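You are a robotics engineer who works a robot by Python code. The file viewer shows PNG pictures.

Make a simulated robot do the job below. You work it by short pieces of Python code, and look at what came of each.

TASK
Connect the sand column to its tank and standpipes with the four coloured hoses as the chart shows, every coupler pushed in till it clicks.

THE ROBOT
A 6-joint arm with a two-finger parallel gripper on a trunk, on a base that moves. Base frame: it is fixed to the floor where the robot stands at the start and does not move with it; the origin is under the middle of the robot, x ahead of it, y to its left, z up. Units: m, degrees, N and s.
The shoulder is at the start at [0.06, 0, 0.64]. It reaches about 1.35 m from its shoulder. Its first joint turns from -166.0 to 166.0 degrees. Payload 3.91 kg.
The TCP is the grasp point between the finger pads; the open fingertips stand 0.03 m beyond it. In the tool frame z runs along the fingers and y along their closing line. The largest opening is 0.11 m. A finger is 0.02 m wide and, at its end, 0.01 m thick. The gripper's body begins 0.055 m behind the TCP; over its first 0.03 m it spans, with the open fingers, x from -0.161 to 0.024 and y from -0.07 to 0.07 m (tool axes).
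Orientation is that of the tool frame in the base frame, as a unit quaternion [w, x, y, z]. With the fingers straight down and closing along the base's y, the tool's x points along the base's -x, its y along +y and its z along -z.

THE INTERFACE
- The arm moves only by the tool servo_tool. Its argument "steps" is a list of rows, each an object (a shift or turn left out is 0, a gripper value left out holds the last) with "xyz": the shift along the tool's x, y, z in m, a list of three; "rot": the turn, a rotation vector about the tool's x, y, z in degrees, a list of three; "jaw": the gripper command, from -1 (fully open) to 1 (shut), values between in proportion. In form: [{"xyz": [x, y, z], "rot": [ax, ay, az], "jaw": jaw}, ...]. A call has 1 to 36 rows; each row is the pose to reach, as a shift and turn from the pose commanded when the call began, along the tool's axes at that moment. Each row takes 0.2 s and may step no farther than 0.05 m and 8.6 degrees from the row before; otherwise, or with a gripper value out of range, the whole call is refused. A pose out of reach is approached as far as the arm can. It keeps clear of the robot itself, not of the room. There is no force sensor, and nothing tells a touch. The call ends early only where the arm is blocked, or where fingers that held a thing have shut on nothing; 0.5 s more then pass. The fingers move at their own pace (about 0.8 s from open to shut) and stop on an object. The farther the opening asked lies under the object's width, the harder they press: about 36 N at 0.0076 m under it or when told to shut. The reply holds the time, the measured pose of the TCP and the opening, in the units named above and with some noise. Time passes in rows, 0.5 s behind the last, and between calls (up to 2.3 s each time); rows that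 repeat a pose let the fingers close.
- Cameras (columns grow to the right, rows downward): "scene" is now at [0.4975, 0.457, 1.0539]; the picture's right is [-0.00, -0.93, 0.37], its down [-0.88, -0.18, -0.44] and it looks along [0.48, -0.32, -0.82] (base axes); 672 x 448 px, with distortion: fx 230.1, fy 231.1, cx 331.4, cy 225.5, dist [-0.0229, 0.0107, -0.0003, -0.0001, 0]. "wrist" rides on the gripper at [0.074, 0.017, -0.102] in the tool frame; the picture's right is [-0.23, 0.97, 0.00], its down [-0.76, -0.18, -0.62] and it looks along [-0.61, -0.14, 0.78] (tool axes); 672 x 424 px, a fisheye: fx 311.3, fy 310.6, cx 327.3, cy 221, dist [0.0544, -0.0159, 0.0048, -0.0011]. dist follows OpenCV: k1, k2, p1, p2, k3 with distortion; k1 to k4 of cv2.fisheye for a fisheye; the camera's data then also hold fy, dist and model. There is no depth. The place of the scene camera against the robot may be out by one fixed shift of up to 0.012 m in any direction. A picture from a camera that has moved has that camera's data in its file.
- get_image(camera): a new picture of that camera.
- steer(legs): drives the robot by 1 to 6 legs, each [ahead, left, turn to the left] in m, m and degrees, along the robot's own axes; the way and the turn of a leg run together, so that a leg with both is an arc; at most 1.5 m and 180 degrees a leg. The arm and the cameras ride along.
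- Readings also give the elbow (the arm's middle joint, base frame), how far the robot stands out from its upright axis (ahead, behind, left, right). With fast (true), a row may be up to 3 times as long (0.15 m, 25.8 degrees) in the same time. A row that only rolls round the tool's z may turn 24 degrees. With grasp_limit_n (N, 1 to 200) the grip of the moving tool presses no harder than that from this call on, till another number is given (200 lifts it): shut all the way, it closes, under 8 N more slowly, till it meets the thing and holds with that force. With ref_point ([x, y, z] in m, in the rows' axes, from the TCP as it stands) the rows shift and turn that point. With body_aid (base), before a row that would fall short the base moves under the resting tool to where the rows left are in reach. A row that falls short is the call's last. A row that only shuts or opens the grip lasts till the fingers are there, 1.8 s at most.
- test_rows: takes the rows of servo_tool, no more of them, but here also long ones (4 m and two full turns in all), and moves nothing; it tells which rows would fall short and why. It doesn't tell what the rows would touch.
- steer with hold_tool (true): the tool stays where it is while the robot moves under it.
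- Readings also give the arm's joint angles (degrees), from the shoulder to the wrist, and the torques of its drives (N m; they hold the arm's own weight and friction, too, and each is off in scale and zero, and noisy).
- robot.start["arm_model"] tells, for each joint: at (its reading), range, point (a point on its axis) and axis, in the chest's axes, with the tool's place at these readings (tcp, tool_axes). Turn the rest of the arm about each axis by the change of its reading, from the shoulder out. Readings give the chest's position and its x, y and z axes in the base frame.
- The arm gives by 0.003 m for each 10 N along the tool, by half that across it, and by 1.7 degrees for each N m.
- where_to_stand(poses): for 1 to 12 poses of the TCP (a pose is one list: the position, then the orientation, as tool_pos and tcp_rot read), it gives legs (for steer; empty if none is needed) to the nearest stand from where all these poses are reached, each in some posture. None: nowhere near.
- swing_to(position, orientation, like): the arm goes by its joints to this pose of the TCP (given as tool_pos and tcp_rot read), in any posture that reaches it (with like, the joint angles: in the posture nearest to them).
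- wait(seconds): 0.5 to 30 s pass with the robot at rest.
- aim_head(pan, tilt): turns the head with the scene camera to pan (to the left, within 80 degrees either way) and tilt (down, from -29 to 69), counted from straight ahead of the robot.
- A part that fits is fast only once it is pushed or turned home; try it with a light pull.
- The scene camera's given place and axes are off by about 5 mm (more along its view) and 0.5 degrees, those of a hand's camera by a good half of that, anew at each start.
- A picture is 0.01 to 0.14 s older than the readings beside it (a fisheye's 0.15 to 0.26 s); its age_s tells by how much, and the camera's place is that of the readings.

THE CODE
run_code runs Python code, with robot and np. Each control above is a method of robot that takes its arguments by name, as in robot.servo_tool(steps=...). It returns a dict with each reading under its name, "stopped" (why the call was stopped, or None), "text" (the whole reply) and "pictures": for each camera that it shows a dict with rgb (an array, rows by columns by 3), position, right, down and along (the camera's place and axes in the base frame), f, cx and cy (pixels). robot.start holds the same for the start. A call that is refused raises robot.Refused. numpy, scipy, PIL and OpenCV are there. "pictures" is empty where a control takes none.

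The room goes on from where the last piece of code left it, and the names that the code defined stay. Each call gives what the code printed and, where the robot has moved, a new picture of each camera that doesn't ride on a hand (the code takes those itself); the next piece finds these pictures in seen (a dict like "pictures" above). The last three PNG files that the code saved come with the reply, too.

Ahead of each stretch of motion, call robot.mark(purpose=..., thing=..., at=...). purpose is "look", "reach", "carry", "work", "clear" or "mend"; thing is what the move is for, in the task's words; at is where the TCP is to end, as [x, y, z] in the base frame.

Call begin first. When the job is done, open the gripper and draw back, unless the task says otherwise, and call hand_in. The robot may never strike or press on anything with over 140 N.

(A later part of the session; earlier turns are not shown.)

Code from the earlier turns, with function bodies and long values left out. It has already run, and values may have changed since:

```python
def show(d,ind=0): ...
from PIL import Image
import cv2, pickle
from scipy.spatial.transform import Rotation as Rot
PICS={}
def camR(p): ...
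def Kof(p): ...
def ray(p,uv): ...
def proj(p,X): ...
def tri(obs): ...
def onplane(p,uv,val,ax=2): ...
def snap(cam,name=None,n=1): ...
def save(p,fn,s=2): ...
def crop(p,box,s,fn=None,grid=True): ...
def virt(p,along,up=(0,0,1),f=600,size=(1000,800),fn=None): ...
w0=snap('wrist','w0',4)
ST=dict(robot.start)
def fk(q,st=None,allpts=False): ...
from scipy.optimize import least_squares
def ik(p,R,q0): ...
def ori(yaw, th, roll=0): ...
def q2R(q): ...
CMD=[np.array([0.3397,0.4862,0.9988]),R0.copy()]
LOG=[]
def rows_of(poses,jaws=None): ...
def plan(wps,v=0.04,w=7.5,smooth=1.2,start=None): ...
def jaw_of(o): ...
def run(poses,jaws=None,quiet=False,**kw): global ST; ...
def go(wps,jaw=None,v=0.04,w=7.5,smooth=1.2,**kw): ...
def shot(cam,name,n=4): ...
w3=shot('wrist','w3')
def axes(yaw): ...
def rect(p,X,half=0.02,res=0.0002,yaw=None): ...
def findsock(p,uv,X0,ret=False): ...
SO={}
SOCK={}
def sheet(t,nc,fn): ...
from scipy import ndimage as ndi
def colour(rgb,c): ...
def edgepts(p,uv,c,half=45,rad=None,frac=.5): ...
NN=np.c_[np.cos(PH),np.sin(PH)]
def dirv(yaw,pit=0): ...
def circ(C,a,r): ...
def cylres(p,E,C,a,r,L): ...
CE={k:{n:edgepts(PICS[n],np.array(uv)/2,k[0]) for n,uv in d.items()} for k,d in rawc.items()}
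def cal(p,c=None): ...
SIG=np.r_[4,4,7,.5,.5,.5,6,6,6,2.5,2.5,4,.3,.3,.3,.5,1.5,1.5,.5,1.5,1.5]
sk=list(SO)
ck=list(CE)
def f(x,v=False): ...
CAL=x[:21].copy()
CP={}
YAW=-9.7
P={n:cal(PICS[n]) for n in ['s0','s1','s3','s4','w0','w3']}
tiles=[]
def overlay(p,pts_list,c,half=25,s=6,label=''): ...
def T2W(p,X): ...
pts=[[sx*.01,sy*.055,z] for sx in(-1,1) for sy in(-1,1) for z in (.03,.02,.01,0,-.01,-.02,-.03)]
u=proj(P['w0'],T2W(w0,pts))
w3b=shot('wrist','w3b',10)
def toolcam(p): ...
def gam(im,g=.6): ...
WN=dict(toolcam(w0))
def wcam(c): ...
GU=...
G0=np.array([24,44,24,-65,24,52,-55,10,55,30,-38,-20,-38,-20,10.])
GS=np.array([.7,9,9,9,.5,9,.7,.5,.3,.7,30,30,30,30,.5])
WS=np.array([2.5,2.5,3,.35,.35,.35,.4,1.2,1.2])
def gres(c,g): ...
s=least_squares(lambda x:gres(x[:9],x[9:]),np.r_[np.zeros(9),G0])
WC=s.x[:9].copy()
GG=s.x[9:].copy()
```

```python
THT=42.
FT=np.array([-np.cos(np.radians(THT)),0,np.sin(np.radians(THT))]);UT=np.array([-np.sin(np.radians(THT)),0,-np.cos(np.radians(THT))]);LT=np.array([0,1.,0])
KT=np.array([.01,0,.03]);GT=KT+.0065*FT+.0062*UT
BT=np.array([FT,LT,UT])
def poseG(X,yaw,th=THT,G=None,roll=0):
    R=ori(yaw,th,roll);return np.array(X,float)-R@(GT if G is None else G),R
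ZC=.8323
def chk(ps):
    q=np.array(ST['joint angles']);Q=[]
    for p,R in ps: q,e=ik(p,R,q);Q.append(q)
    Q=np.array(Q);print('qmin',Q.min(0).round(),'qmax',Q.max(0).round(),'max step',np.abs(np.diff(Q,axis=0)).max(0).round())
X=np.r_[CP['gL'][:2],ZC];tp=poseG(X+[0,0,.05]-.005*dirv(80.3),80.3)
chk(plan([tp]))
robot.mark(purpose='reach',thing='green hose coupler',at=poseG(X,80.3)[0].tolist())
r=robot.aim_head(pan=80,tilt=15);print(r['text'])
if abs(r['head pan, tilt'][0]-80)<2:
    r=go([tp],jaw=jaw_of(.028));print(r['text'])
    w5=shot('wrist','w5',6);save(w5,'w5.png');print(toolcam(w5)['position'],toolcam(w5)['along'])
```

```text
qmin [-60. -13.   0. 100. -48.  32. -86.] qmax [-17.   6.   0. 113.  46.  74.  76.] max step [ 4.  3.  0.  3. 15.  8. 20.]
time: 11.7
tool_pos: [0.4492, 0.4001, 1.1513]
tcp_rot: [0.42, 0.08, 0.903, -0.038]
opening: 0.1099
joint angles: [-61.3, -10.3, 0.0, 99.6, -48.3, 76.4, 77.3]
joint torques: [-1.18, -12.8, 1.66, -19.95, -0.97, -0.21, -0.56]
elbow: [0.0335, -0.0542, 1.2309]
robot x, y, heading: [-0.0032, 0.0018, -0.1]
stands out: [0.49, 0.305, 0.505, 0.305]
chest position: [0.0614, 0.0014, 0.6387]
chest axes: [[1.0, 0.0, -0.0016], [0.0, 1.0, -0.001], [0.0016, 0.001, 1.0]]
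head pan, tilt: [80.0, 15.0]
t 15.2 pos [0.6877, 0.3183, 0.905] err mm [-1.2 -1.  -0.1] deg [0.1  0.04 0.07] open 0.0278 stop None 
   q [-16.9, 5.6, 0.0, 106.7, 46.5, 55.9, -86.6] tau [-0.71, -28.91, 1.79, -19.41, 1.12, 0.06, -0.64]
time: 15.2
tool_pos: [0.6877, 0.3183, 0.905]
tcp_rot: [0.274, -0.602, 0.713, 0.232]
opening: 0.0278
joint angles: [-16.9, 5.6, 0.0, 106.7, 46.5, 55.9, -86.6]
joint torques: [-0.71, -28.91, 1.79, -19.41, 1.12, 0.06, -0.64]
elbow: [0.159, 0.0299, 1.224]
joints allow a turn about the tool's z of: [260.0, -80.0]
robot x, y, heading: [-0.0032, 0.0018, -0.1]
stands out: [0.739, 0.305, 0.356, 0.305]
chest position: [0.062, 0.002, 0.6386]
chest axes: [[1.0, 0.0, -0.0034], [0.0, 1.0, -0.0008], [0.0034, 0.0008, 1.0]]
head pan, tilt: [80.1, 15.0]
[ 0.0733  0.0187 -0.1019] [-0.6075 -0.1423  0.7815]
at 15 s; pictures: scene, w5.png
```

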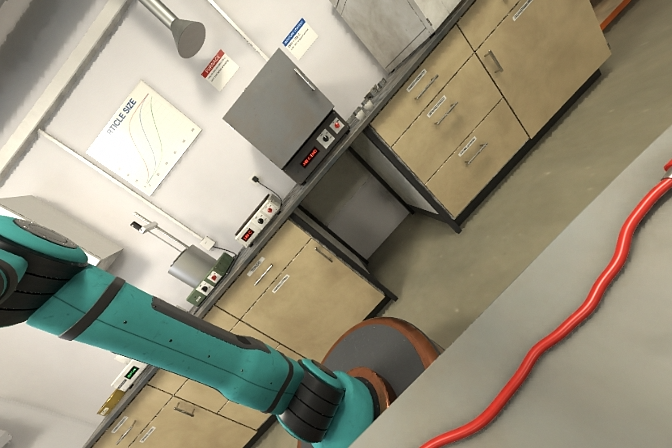

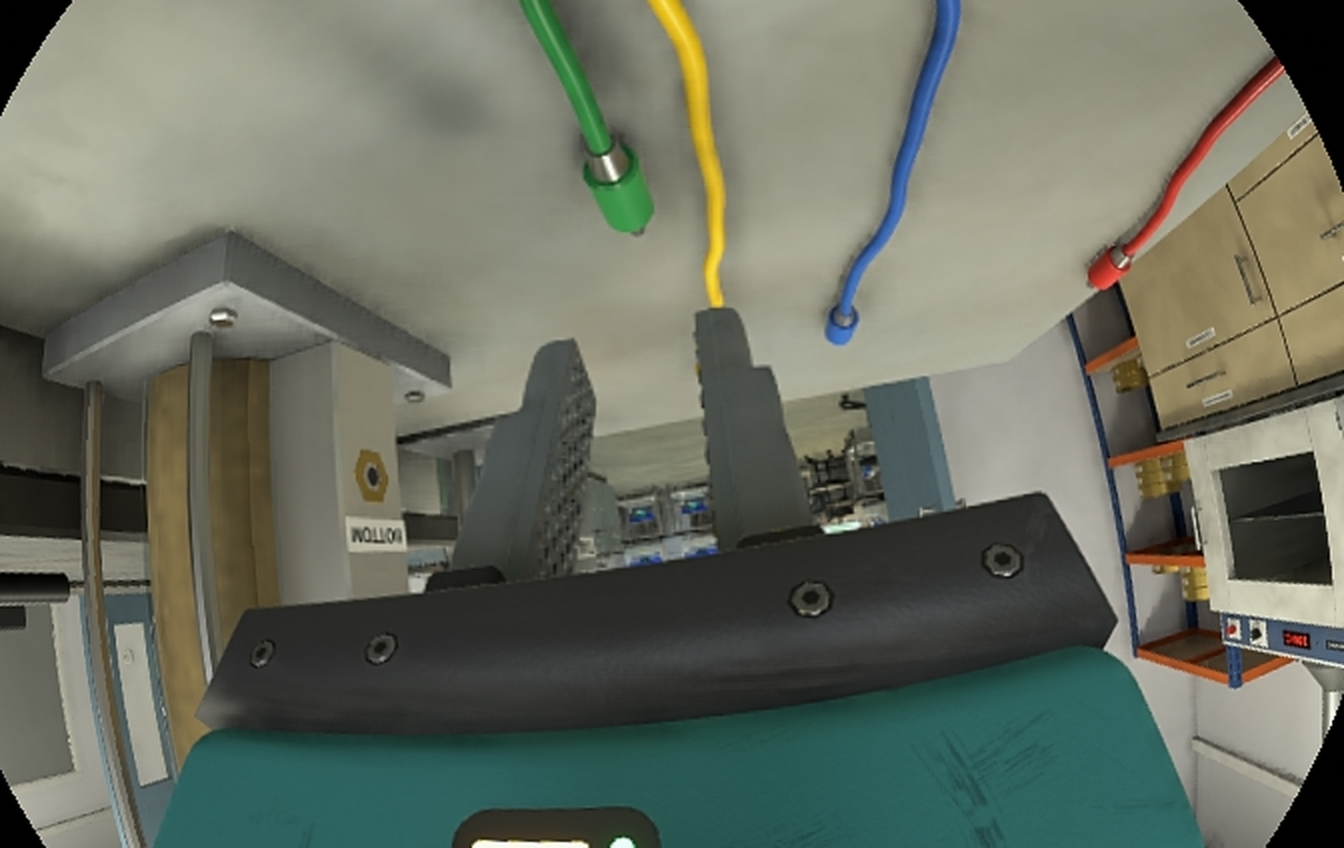

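```python
print(w3['position'],w3b['position'],w3['along'],w3b['along'])
MNT=[toolcam(p) for p in (w0,w3,w5)]
MP=np.array([.074,.0173,-.1018]);MR=Rot.from_matrix([camR(q) for q in MNT]).mean().as_matrix()
def toolpose(p,mix=.5):
    Rc=Rot.from_matrix(camR(p)).as_matrix()@MR.T;pc=np.array(p['position'])-Rc@MP
    return pc*mix+p['tp']*(1-mix),Rot.from_matrix([Rc,p['tR']]).mean(weights=[mix+1e-9,1-mix+1e-9]).as_matrix()
def wworld(p,c=None,e=np.zeros(6),tp=None):
    t,R=tp or toolpose(p);R=Rot.from_rotvec(e[3:],degrees=True).as_matrix()@R;t=t+e[:3]*1e-3
    q=wcam(WC if c is None else c);q['position']=R@q['position']+t
    for k in('right','down','along'): q[k]=R@q[k]
    q['rgb']=p['rgb'];return q
for p in (w0,w3,w5):
    a=toolpose(p,1);print((a[0]-p['tp'])*1e3,Rot.from_matrix(a[1]@p['tR'].T).as_rotvec(degrees=True))
for L in LOG: 
    a=fk(L['joint angles'],L);print('fk',(a[0]-L['tool_pos'])*1e3,Rot.from_matrix(a[1]@q2R(L['tcp_rot']).T).as_rotvec(degrees=True))
q=wworld(w5)
def cmodel(C,a,r=.0075,L=.025): return np.vstack([circ(C+a*L/2,a,r),circ(C-a*L/2,a,r),circ(C-a*(L/2+.011),a,.0035)[::2],circ(C-a*L/2,a,.005)[::2],C+a*(L/2+.0145)])
C=np.r_[CP['gL'][:2],ZC]
uvb,im=findsock(q,(186,238),SOCK['BOTTOM'],True);print(uvb,proj(q,SOCK['BOTTOM']))
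sheet([overlay(q,[(proj(q,cmodel(C,dirv(80.3))),(255,0,255))],(309,92),40,9),crop(q,(269,52,349,132),9)],2,'a.png')
```

```text
[0.3299 0.4393 1.1599] [0.33   0.4393 1.1599] [ 0.949  -0.313  -0.0391] [ 0.9489 -0.3132 -0.0393]
[-0.9895 -0.0619  0.0456] [ 0.0307 -0.0796 -0.0904]
[ 1.2453  0.0455 -0.4612] [-0.0517  0.0679  0.0697]
[-1.1914  0.5927  0.4984] [-0.0269 -0.0266 -0.0313]
fk [-1.1849 -1.5597  0.7893] [ 0.1039 -0.0706 -0.0304]
fk [-2.2631  0.8775  2.3585] [ 0.1681 -0.1465 -0.0058]
[185.4896 237.8711] [178.1515 243.4949]
at 15 s; pictures: a.png
```

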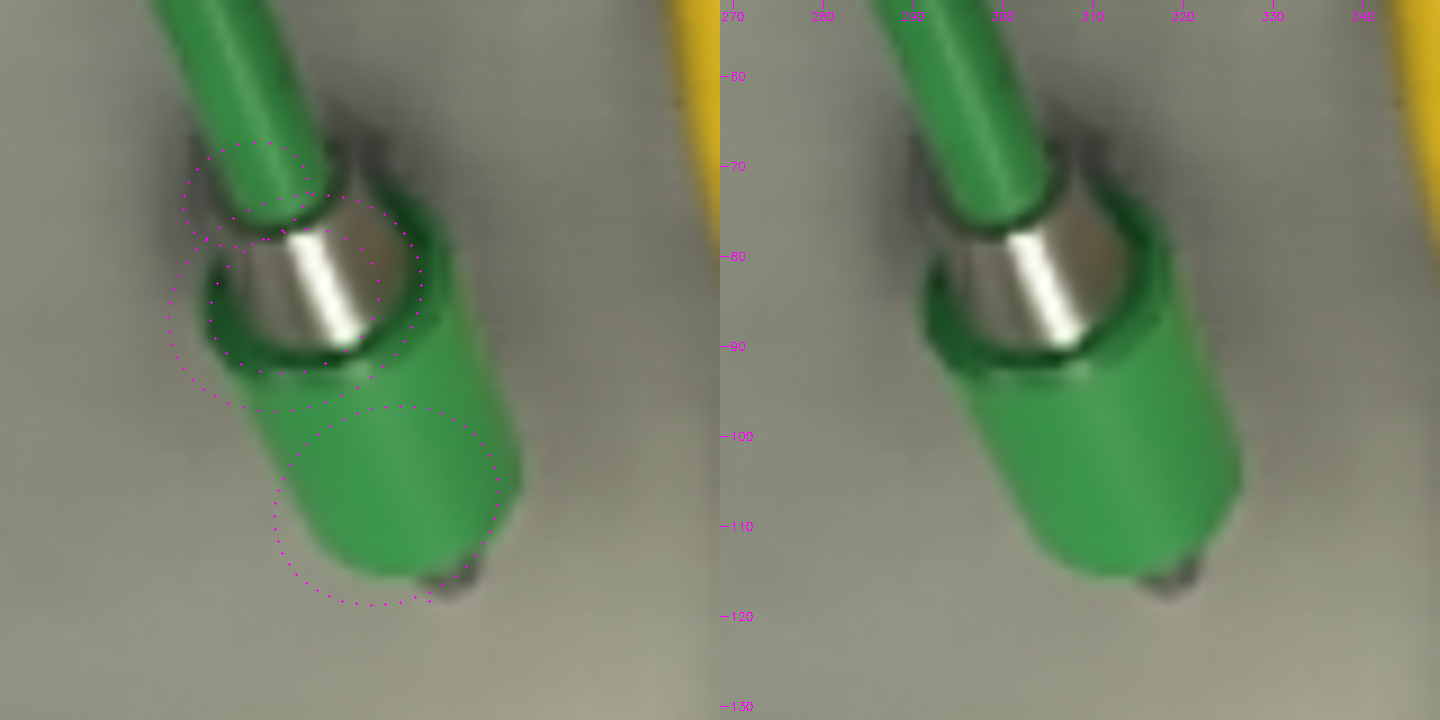

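```python
RB,LB=.0075,.025
def samp(img,P): return ndi.map_coordinates(img,[P[...,1],P[...,0]],order=1,mode='nearest')
def hull_pts(Q,n):
    h=cv2.convexHull(Q.astype(np.float32))[:,0].astype(float);h=np.vstack([h,h[:1]]);d=np.r_[0,np.cumsum(np.linalg.norm(np.diff(h,axis=0),axis=1))]
    at=lambda s:np.c_[np.interp(s%d[-1],d,h[:,0]),np.interp(s%d[-1],d,h[:,1])]
    s=np.linspace(0,d[-1],n,endpoint=False);Pp=at(s);t=at(s+.7)-at(s-.7);N=np.c_[t[:,1],-t[:,0]];N/=np.linalg.norm(N,axis=1)[:,None]
    N*=np.sign(((Pp-Q.mean(0))*N).sum(1))[:,None];return Pp,N
def sdh(E,Q): return (E@NN.T-(Q@NN.T).max(0)).max(1)
def cedges(q,C,a,c,rng=4,n=50,occl=()):
    f=q['rgb'].astype(float);v=colour(f,c)/(f.sum(2)+30)
    Pp,N=hull_pts(proj(q,np.vstack([circ(C+a*LB/2,a,RB),circ(C-a*LB/2,a,RB)])),n)
    ok=sdh(Pp,proj(q,np.vstack([circ(C-a*LB/2,a,.006),circ(C-a*(LB/2+.022),a,.004)])))>.8
    for O in occl: ok&=sdh(Pp,proj(q,O))>1
    out=[];t=np.arange(-rng-2,rng+2.01,.1)
    for p_,n_ in zip(Pp[ok],N[ok]):
        L_=p_+t[:,None]*n_;g=-np.gradient(ndi.gaussian_filter1d(samp(v,L_),6));g[np.abs(t)>rng]=0;i=g.argmax()
        if g[i]<.0015: continue
        G=np.linalg.norm([np.gradient(ndi.gaussian_filter1d(samp(f[...,k],L_),4)) for k in range(3)],axis=0)**2*(np.abs(t-t[i])<1.6)
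        out.append(p_+n_*(G*t).sum()/G.sum())
    return np.array(out)
def fit_table(q,x0,c,z=None,rngs=(7,3,2)):
    x=np.array(x0,float)*[1e3,1e3,1];z=z or ZC
    for rng in rngs:
        E=cedges(q,np.r_[x[:2]*1e-3,z],dirv(x[2]),c,rng)
        s=least_squares(lambda y:np.r_[cylres(q,E,np.r_[y[:2]*1e-3,z],dirv(y[2]),RB,LB),(y-x)*.01],x,loss='soft_l1',f_scale=.3);x=s.x
    return x*[1e-3,1e-3,1],E,np.median(np.abs(s.fun))
x,E,e=fit_table(q,CP['gL'],'g');print(x,e)
CE2={'gL':{'w5':E}}
for k,ns in [('gL',['s0','s1','s4']),('bL',['s0','s4','w5']),('rL',['s0','w0','w5'])]:
    for n in ns:
        qq=wworld(PICS[n]) if n[0]=='w' else cal(PICS[n])
        x,E,e=fit_table(qq,CP[k],k[0],rngs=(5,2,2) if n[0]=='w' else (2,2));print(k,n,x,e,len(E));CE2.setdefault(k,{})[n]=E
SO['BOTTOM']['w5']=uvb
STN={'s0':0,'s1':0,'w0':0,'s3':1,'s4':1,'w3':1,'w5':2}
ERR={}
def BA(mix=.5,apply=True,verbose=True):
    global WC,GG,CAL,ZC
    names=sorted(set(n for d in list(SO.values())+list(CE2.values()) for n in d))
    for n in names: STN.setdefault(n,max(STN.values())+1)
    ns=max(STN.values())+1;ck=list(CE2);TP={n:toolpose(PICS[n],mix) for n in names if n[0]=='w'}
    sidx=[0,1,2,3,4,5,6,7,8,15,16,17]
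    sizes=[9,15,12,24,3*len(ck),3,6*ns];sp=np.cumsum(sizes)[:-1]
    def f(x,v=False):
        wc,g,sc,S,Cc,zrl,Es=np.split(x,sp);S=S.reshape(8,3)*1e-3;Cc=Cc.reshape(-1,3);Es=Es.reshape(-1,6);c=np.zeros(21);c[sidx]=sc
        P={}
        for n in names:
            e=Es[STN[n]]
            if n[0]=='w': P[n]=wworld(PICS[n],wc,e,TP[n])
            else:
                P[n]=cal(PICS[n],c);P[n]['position']=P[n]['position']+e[:3]*1e-3;Re=Rot.from_rotvec(e[3:],degrees=True).as_matrix()
                for k in('right','down','along'):P[n][k]=Re@P[n][k]
        res=[gres(wc,g),sc/SIG[sidx],(Es/[.7,.7,.7,.1,.1,.1]).ravel()]
        for i,k in enumerate(sk):
            for n,uv in SO[k].items():
                e=proj(P[n],S[i])-uv;res.append(e/(.25 if n[0]=='w' else .4))
                if v and np.abs(e).max()>.4: print(k,n,np.round(e,2),end='; ')
        for i,k in enumerate(ck):
            for n,E in CE2[k].items():
                e=cylres(P[n],E,np.r_[Cc[i,:2],zrl[0]]*1e-3,dirv(Cc[i,2]),zrl[1]*1e-3,zrl[2]*1e-3);res.append(e/(1 if n[0]=='w' else 2.5))
                if v: print(k,n,np.round(np.median(np.abs(e)),2),end='; ')
        return np.concatenate(res)
    x0=np.r_[WC,GG,CAL[sidx],np.ravel([SOCK[k] for k in sk])*1e3,np.ravel([CP[k]*[1e3,1e3,1] for k in ck]),ZC*1e3,RB*1e3,LB*1e3,np.ravel([ERR.get(i,np.zeros(6)) for i in range(ns)])]
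    s=least_squares(f,x0,loss='soft_l1',f_scale=1.5,max_nfev=15);sd=np.sqrt(np.diag(np.linalg.inv(s.jac.T@s.jac)))
    wc,g,sc,S,Cc,zrl,Es=np.split(s.x,sp);D=np.split(sd,sp)
    if verbose:
        f(s.x,True);print('\ncost',s.cost,'wc',wc,'\n sd',D[0],'\ng',g,'\nzrl',zrl,D[5],'\nC',Cc.reshape(-1,3),'\nerr',Es.reshape(-1,6).round(2))
        for i,k in enumerate(sk): print(k,S[3*i:3*i+3].round(1),D[3][3*i:3*i+3].round(1))
    if apply:
        WC,GG=wc,g;CAL[sidx]=sc;ZC=zrl[0]*1e-3
        for i,k in enumerate(sk): SOCK[k]=S[3*i:3*i+3]*1e-3
        for i,k in enumerate(ck): CP[k]=Cc[3*i:3*i+3]*[1e-3,1e-3,1]
        for i in range(ns): ERR[i]=Es[6*i:6*i+6]
    return s
s=BA()
q=wworld(w5,e=ERR[2]);C=np.r_[CP['gL'][:2],ZC]
for uv in [(345,40),(349,60),(355,85),(358,110)]: print((onplane(q,uv,ZC-.0045)-C)@np.array(axes(80.3)).T)
Image.fromarray(overlay(q,[(proj(q,cmodel(C,dirv(CP['gL'][2]))),(255,0,255)),(CE2['gL']['w5'],(255,255,0))],(309,92),40,9)).save('a.png')
```

```text
[ 0.6905  0.3409 80.7576] 0.4590927363502715
gL s0 [ 0.6923  0.3433 80.2666] 0.14643111530384445 41
gL s1 [ 0.6925  0.3434 80.6403] 0.05847549287423748 43
gL s4 [ 0.6921  0.3438 81.0558] 0.15839805720763422 41
bL s0 [ 0.6384  0.5261 80.4522] 0.09868586136776258 43
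bL s4 [ 0.6385  0.5261 79.9729] 0.08704082636580779 42
bL w5 [ 0.6382  0.5135 81.3251] 0.22252110263877967 39
rL s0 [ 0.4823  0.527  82.3814] 0.18423598130402752 42
rL w0 [ 0.4776  0.5314 82.1393] 0.14581887568645868 41
rL w5 [ 0.4891  0.5149 87.5663] 0.18917845470426187 39
BOTTOM s0 [0.05 0.65]; BOTTOM s1 [-0.44 -0.24]; BOTTOM s3 [-0.19  0.66]; BOTTOM s4 [-0.08  0.56]; BOTTOM w5 [1.76 0.19]; gL w5 0.17; gL s0 0.16; gL s1 0.32; gL s4 0.28; bL s0 0.3; bL s4 0.28; bL w5 0.19; rL s0 0.17; rL w0 0.15; rL w5 0.25; 
cost 66.61446046849241 wc [ 2.3833  4.5545  1.5527 -0.4389 -0.2753  0.0079 -0.6905  0.2827 -0.6615] 
 sd [0.7367 0.3867 1.1113 0.2452 0.1959 0.0594 0.3367 1.0451 1.0504] 
g [ 24.0346  45.5301  24.9195 -63.8224  23.6453  54.2509 -55.5941   9.3392  55.5532  29.1315 -42.884  -27.4163 -42.9662 -27.1401   9.1778] 
zrl [830.7539   7.6218  25.7043] [1.7355 0.0941 0.8313] 
C [[693.2186 344.0847  80.1099]
 [639.5    527.8544  79.9164]
 [481.715  529.0047  82.4631]] 
err [[ 0.43 -0.69  0.2  -0.01 -0.   -0.11]
 [ 0.07 -1.12 -0.21 -0.04  0.   -0.12]
 [ 0.27 -3.81  2.82 -0.04 -0.12 -0.03]]
BOTTOM [812.4 365.4 892.7] [1.6 1.5 1.6]
MIDDLE [813.8 365.4 962.7] [1.8 1.4 1.6]
TOP [ 814.   365.3 1032.7] [2.1 1.5 1.5]
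INLET [ 814.1  365.4 1113. ] [2.3 1.5 1.5]
TANK [859.3 632.  892.6] [2.4 2.3 2.3]
A [765.   83.2 882.9] [2.1 2.6 2.1]
B [752.2   9.1 882.9] [2.2 3.2 2.2]
C [739.5 -65.3 882.8] [2.3 3.9 2.4]
[-0.0342  0.026  -0.0045]
[-0.0177  0.0261 -0.0045]
[ 0.0076  0.0268 -0.0045]
[ 0.0395  0.0259 -0.0045]
at 15 s; pictures: a.png
```

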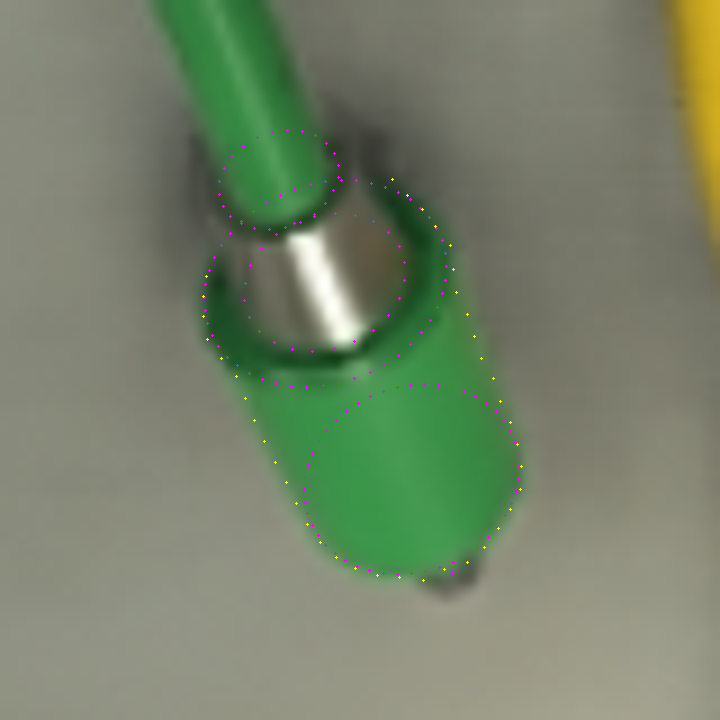

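```python
import scipy.optimize as so, time
def least_squares(f,x0,**kw):
    if len(x0)>30: return so.least_squares(f,x0,x_scale='jac',max_nfev=20,method='trf')
    return so.least_squares(f,x0,**kw)
t=time.time();s=BA();print(time.time()-t,s.nfev,s.status)
for m in (0,1):
    s=BA(m,False,False);print(m,s.cost,s.x[-21:].round(2))
```

```text
gL w5 0.13; gL s0 0.16; gL s1 0.24; gL s4 0.24; bL s0 0.16; bL s4 0.11; bL w5 0.12; rL s0 0.15; rL w0 0.16; rL w5 0.24; 
cost 32.42506480018109 wc [ 1.6879  3.6706  1.4781 -0.0996 -0.1011 -0.1079 -0.4005 -0.555   0.0682] 
 sd [0.447  0.2707 0.7527 0.1867 0.1752 0.0472 0.2318 0.9707 0.9018] 
g [ 24.1634  44.7937  24.4604 -63.8089  23.4911  53.7248 -55.391    9.2938  55.3403  29.8154 -42.2964 -27.0644 -42.5093 -26.8306   8.9199] 
zrl [827.393    7.652   25.3324] [0.9034 0.0876 0.6208] 
C [[693.2156 349.0586  80.5781]
 [638.3894 531.8251  80.4687]
 [480.5825 532.1447  82.4382]] 
err [[-0.21  0.36 -0.1  -0.04  0.03  0.05]
 [ 0.04 -0.09 -0.6   0.08  0.05  0.02]
 [ 0.18 -0.27  0.7   0.04 -0.05 -0.05]]
BOTTOM [813.4 370.1 889.2] [1.  0.8 0.8]
MIDDLE [813.  370.2 959.6] [1.5 0.8 1. ]
TOP [ 813.   370.1 1029.4] [1.8 0.8 1.1]
INLET [ 812.7  370.1 1109.3] [2.  0.8 1. ]
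TANK [861.2 638.5 887. ] [2.2 1.7 1.8]
A [764.6  90.6 880.8] [1.7 1.8 1.6]
B [751.8  17.5 881.1] [1.8 2.3 1.7]
C [739.1 -55.5 881.4] [2.  2.9 1.9]
2.738856792449951 20 3
0 32.46151663341122 [827.02   7.67  25.3   -0.2    0.37  -0.21  -0.03   0.04   0.05   0.08  -0.04  -0.57   0.07   0.05   0.03   0.12  -0.33   0.77   0.05  -0.05  -0.06]
1 32.76310653113971 [827.63   7.65  25.27  -0.23   0.35   0.02  -0.05   0.02   0.04   0.02  -0.14  -0.6    0.09   0.05   0.01   0.22  -0.2    0.59   0.04  -0.05  -0.04]
at 15 s; pictures: none, as the robot has not moved
```

```python
_gres=gres
def struct(S):
    S=S*1e3;n=axes(-9.7)[0];d=(S[7]-S[4]);d[2]=0;d/=np.linalg.norm(d);n=np.array([-d[1],d[0],0])
    return np.r_[(S[1:4,:2]-S[0,:2]).ravel()/.15,(S[6:,2]-S[5,2])/.1,(S[[0,5,6]]-S[4])@n/.2]
_ls=least_squares
def least_squares(f,x0,**kw):
    if len(x0)>60: return so.least_squares(lambda x:np.r_[f(x),struct(x[36:60].reshape(8,3)*1e-3)],x0,x_scale='jac',max_nfev=30)
    return so.least_squares(f,x0,**kw)
s=BA()
X=np.r_[CP['gL'][:2],ZC]-ERR[2][:3]*1e-3
r=go([poseG(X+[0,0,.018],CP['gL'][2])],jaw=jaw_of(.024),v=.025,smooth=.8)
w6=shot('wrist','w6',6);q=wworld(w6);x,E,e=fit_table(q,CP['gL'],'g');print(x,e)
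C=np.r_[x[:2],ZC]
sheet([overlay(q,[(proj(q,cmodel(C,dirv(x[2]))),(255,0,255)),(E,(255,255,0))],(320,160),60,7)],1,'a.png')
```

```text
gL w5 0.13; gL s0 0.17; gL s1 0.22; gL s4 0.22; bL s0 0.15; bL s4 0.1; bL w5 0.13; rL s0 0.15; rL w0 0.16; rL w5 0.25; 
cost 33.320133903817926 wc [ 1.724   3.7635  1.4118 -0.0901 -0.1528 -0.0947 -0.3747 -0.6607  0.0044] 
 sd [0.4383 0.2619 0.7446 0.1842 0.1688 0.0446 0.2207 0.9562 0.8741] 
g [ 24.0941  44.8867  24.5162 -63.7914  23.4759  53.7851 -55.4038   9.2961  55.3636  29.8153 -42.3174 -27.0764 -42.5501 -26.8541   8.9266] 
zrl [827.414    7.6484  25.3548] [0.9007 0.0821 0.623 ] 
C [[693.1429 348.9438  80.5537]
 [638.3947 531.7468  80.5266]
 [480.6135 532.0686  82.4311]] 
err [[-0.21  0.37 -0.11 -0.03  0.03  0.04]
 [ 0.09 -0.04 -0.6   0.08  0.06  0.02]
 [ 0.12 -0.33  0.7   0.04 -0.05 -0.03]]
BOTTOM [813.4 370.  889.2] [1.  0.7 0.8]
MIDDLE [813.3 370.  959.3] [1.  0.7 0.9]
TOP [ 813.3  370.  1029.2] [1.  0.7 0.9]
INLET [ 813.3  370.  1109.2] [1.  0.7 1. ]
TANK [859.7 637.6 888.1] [1.4 1.3 1.2]
A [764.9  90.1 880.6] [1.3 1.4 1.2]
B [752.3  16.7 880.5] [1.4 1.7 1.2]
C [739.6 -56.6 880.6] [1.5 2.1 1.2]
t 16.5 pos [0.6899, 0.3291, 0.8677] err mm [ 0.  -1.3  0.2] deg [ 0.18  0.11 -0.15] open 0.0239 stop None 
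   q [-17.8, 7.4, 0.0, 108.7, 48.3, 52.8, -89.2] tau [-2.0, -30.86, 1.29, -19.25, 1.07, 0.0, -0.55]
[ 0.6928  0.346  80.0602] 0.1516449151103494
at 16 s; pictures: scene, a.png
```

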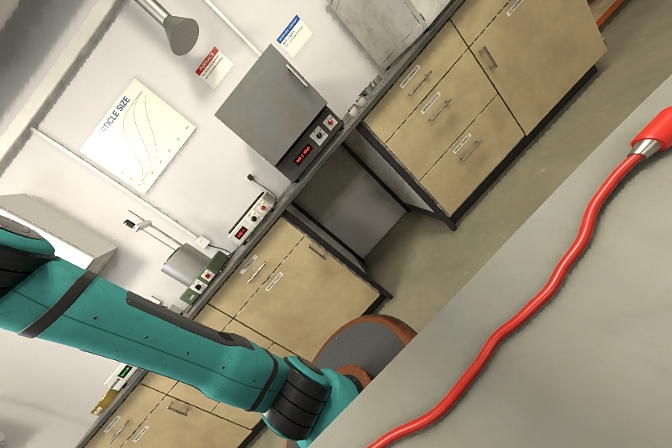

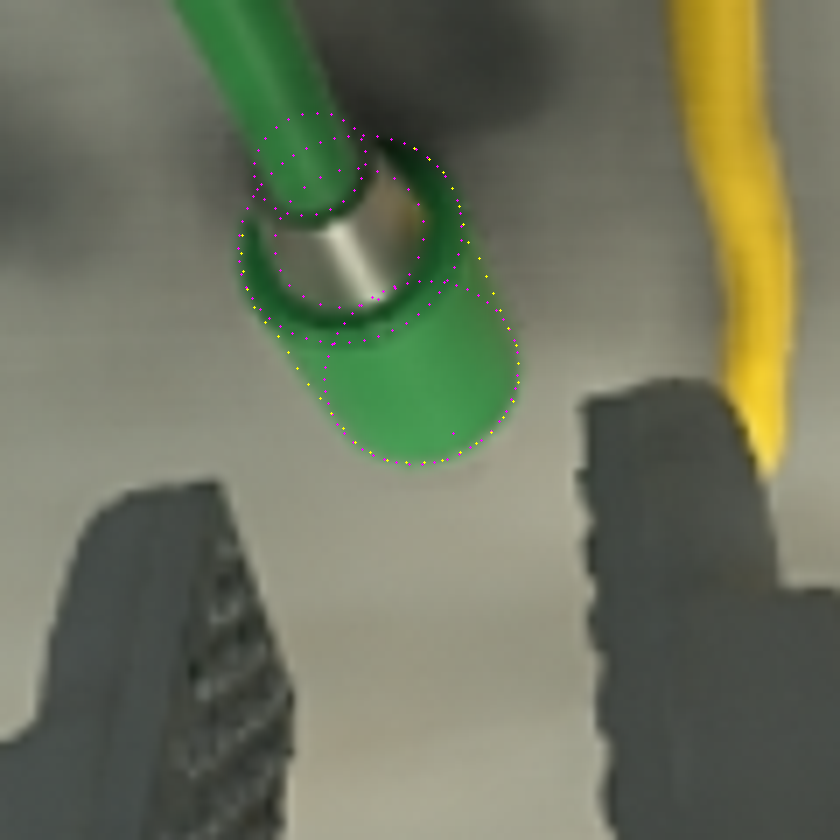

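```python
a=toolpose(w6,1);print((a[0]-w6['tp'])*1e3,Rot.from_matrix(a[1]@w6['tR'].T).as_rotvec(degrees=True), (a[0]-CMD[0])*1e3)
for L in LOG: 
    a=fk(L['joint angles'],L);print('fk',(a[0]-L['tool_pos'])*1e3,Rot.from_matrix(a[1]@q2R(L['tcp_rot']).T).as_rotvec(degrees=True))
CE2['gL']['w6']=E
for k in('bL','rL'):
    x,E,e=fit_table(q,CP[k],k[0],rngs=(4,2,2));print(k,x,e);CE2[k]['w6']=E
SO['BOTTOM']['w6']=findsock(q,proj(q,SOCK['BOTTOM']),SOCK['BOTTOM']);print(SO['BOTTOM']['w6'],proj(q,SOCK['BOTTOM']))
s=BA()
for m in (0,1):
    s=BA(m,False,False);print(m,s.cost,s.x[-27:].round(2))
save(w6,'w.png')
```

```text
[ 0.3798  0.5152 -0.4931] [-0.2684 -0.0027 -0.0691] [ 0.4018 -0.7787 -0.2887]
fk [-1.1849 -1.5597  0.7893] [ 0.1039 -0.0706 -0.0304]
fk [-2.2631  0.8775  2.3585] [ 0.1681 -0.1465 -0.0058]
fk [-1.6993  1.2147  1.3108] [-0.0487 -0.0967 -0.0291]
bL [ 0.6393  0.5228 80.7706] 0.10000480458569427
rL [ 0.4864  0.5232 84.419 ] 0.07475930498947037
[181.748  287.2144] [182.3784 290.7338]
gL w5 0.14; gL s0 0.14; gL s1 0.27; gL s4 0.21; gL w6 0.25; bL s0 0.14; bL s4 0.12; bL w5 0.21; bL w6 0.1; rL s0 0.19; rL w0 0.17; rL w5 0.24; rL w6 0.16; 
cost 44.67555550439285 wc [ 1.8514  3.7845  1.1542 -0.0612 -0.1669 -0.0905 -0.4035 -0.785  -0.1274] 
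 sd [0.4252 0.2569 0.7263 0.1727 0.1665 0.0419 0.2115 0.9507 0.8292] 
g [ 24.1469  44.9592  24.5548 -64.0007  23.4599  53.9343 -55.534    9.3139  55.4649  29.7911 -42.48   -27.2102 -42.721  -26.9995   8.9415] 
zrl [826.7692   7.6454  25.5969] [0.7094 0.0674 0.6079] 
C [[693.5374 349.0703  80.5157]
 [638.6371 532.1253  80.8797]
 [480.728  532.3379  82.449 ]] 
err [[-0.27  0.48 -0.38 -0.03  0.06  0.07]
 [ 0.1   0.13 -0.7   0.08  0.08  0.05]
 [ 0.62 -0.12 -0.03  0.03 -0.01 -0.05]
 [-0.46 -0.48  1.12  0.05 -0.03 -0.03]]
BOTTOM [814.3 370.4 888.2] [0.8 0.7 0.7]
MIDDLE [814.3 370.4 958.6] [0.8 0.7 0.7]
TOP [ 814.3  370.4 1028.7] [0.8 0.7 0.8]
INLET [ 814.3  370.4 1108.8] [0.8 0.7 0.9]
TANK [860.4 638.8 887.2] [1.2 1.2 1.1]
A [766.1  89.5 879.5] [1.2 1.3 1.1]
B [753.5  15.9 879.5] [1.3 1.6 1.1]
C [740.9 -57.7 879.5] [1.4 1.9 1.1]
0 43.344615050769754 [826.75   7.64  25.73  -0.23   0.46  -0.4   -0.02   0.06   0.07   0.13   0.17  -0.66   0.07   0.08   0.06   0.21  -0.11   0.25   0.06  -0.    -0.04  -0.12
  -0.52   0.82   0.01  -0.04  -0.04]
1 47.64589807344523 [826.82   7.64  25.69  -0.3    0.51  -0.37  -0.03   0.05   0.07   0.07   0.1   -0.74   0.09   0.08   0.05   1.02  -0.15  -0.3    0.01  -0.03  -0.05  -0.8
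  -0.45   1.42   0.09  -0.02  -0.02]
at 16 s; pictures: w.png
```

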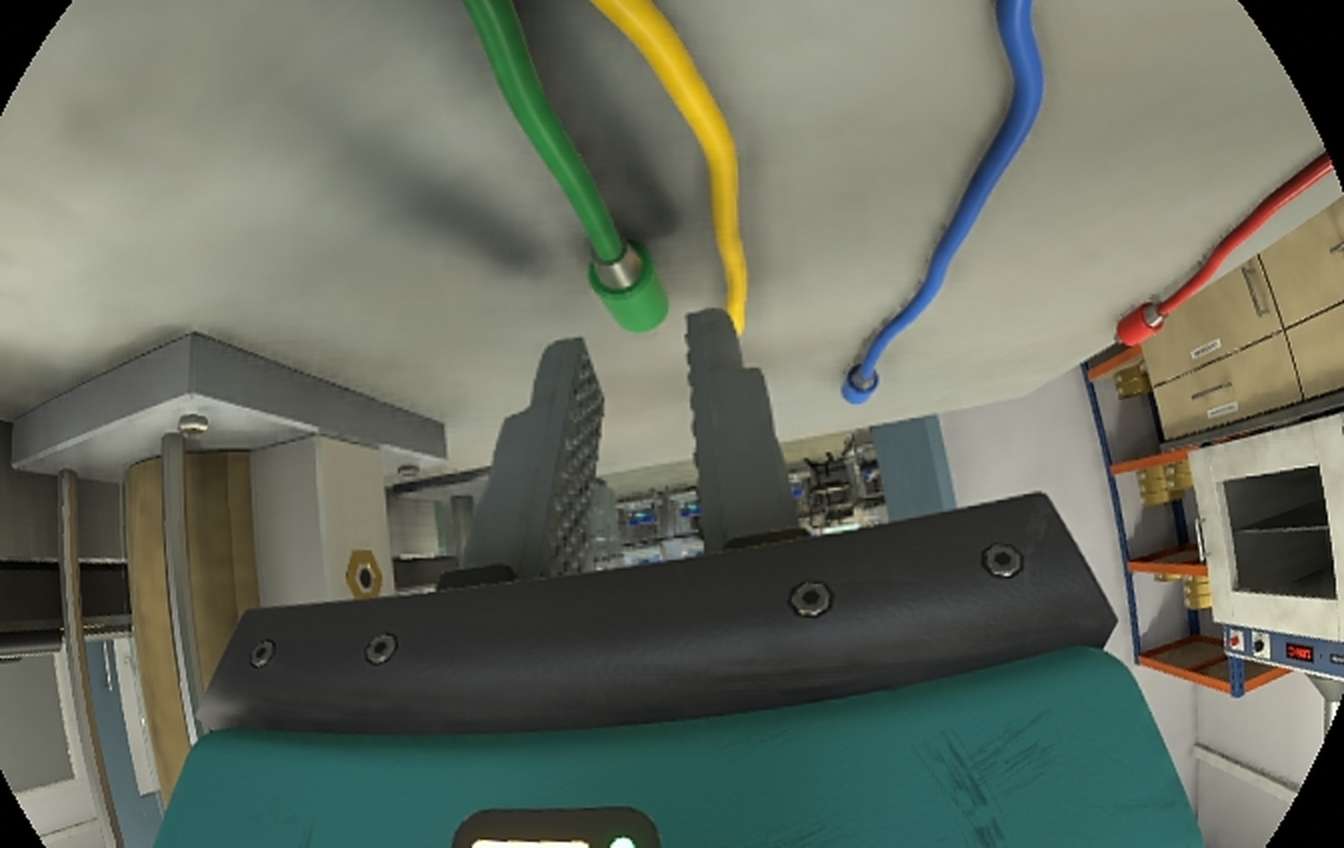

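```python
del SO['BOTTOM']['w6']
s=BA(.3,True,False);print(s.cost,ZC,CP['gL'],SOCK['BOTTOM'],ERR)
def shot(cam,name,n=4):
    p=snap(cam,name,n);p['tp']=np.array(ST['tool_pos']);p['tR']=q2R(ST['tcp_rot']);p['cam']=cam;p['open']=ST['opening'];p['cmd']=(CMD[0].copy(),CMD[1].copy());return p
X=np.r_[CP['gL'][:2],ZC]+[0,.0008,-.0003]
ps=plan([poseG(X,80.4)],v=.015,smooth=.7)
r=run(ps+[ps[-1]],[None]*len(ps)+[1])
w7=shot('wrist','w7',6);q=wworld(w7);C=np.r_[CP['gL'][:2],ZC]
qt=wcam(WC);qt['rgb']=w7['rgb']
sheet([overlay(qt,[(proj(qt,cmodel(GT,FT)),(255,0,255))],(322,178),40,9),crop(qt,(282,138,362,218),9)],2,'a.png')
```

```text
40.32381332336099 0.8267313177813974 [ 0.6936  0.3489 80.471 ] [0.814  0.3701 0.8886] {0: array([-0.2479,  0.4315, -0.3355, -0.0305,  0.0345,  0.0449]), 1: array([ 0.0775,  0.0235, -0.6298,  0.0774,  0.0716,  0.0295]), 2: array([ 0.2795, -0.3118,  0.3004,  0.0243, -0.0726, -0.0543]), 3: array([-0.1088, -0.1433,  0.6648,  0.0423,  0.0563,  0.0146])}
t 18.0 pos [0.6901, 0.3303, 0.8509] err mm [-0.3 -0.6  1.7] deg [0.18 0.11 0.  ] open 0.0143 stop None 
   q [-17.8, 8.1, 0.0, 109.8, 49.4, 51.6, -90.9] tau [-2.21, -30.74, 1.22, -17.69, 0.9, 0.2, -0.72]
at 18 s; pictures: scene, a.png
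```

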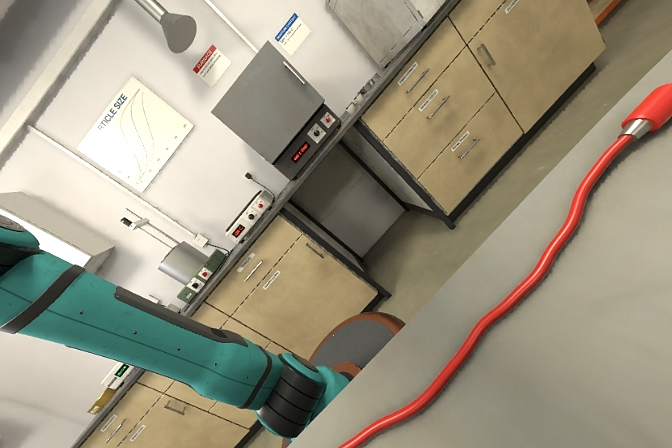

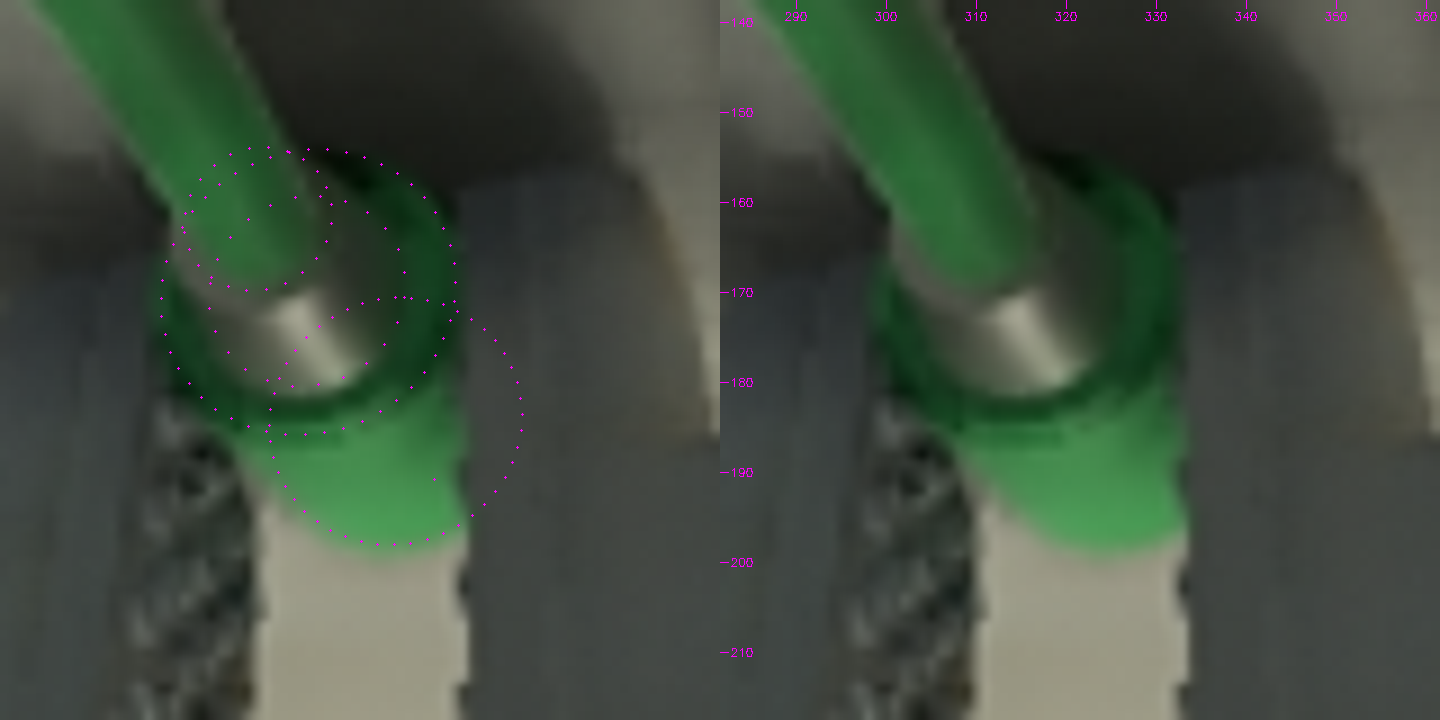

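```python
NV,LV,UV=axes(YAW);print(np.degrees(np.arctan2(*(SOCK['TANK']-SOCK['C'])[:2])))
TIP=LB/2+.0145
S=SOCK['BOTTOM'];tp=poseG(S-NV*(TIP+.02),YAW)
ps=plan([poseG(X+[0,0,.035],78),tp],v=.03,w=7);chk(ps)
robot.mark(purpose='carry',thing='green hose coupler to BOTTOM',at=tp[0].tolist())
r=run(ps);print(r['stands out'])
w8=shot('wrist','w8',6);q=wworld(w8);save(w8,'w.png')
qt=wcam(WC);qt['rgb']=w8['rgb']
sheet([overlay(qt,[(proj(qt,cmodel(GT,FT)),(255,0,255)),(proj(q,circ(S,NV,.0035)),(255,0,0))],(322,188),45,8),crop(qt,(277,143,367,233),8)],2,'a.png')
```

```text
9.769475681781085
qmin [-36.   4.   0. 100. -42.  25. -90.] qmax [-18.  11.   0. 110.  49.  52.  70.] max step [ 2.  1.  0.  2. 13.  5. 18.]
t 21.9 pos [0.7475, 0.3821, 0.9119] err mm [-1.3  0.9  0.5] deg [ 0.03 -0.    0.  ] open 0.0143 stop None 
   q [-36.3, 10.3, 0.0, 100.1, -42.0, 45.8, 69.7] tau [-1.69, -34.89, 1.29, -20.39, -0.63, -0.33, -0.63]
[0.785, 0.305, 0.482, 0.305]
at 22 s; pictures: scene, w.png, a.png
```

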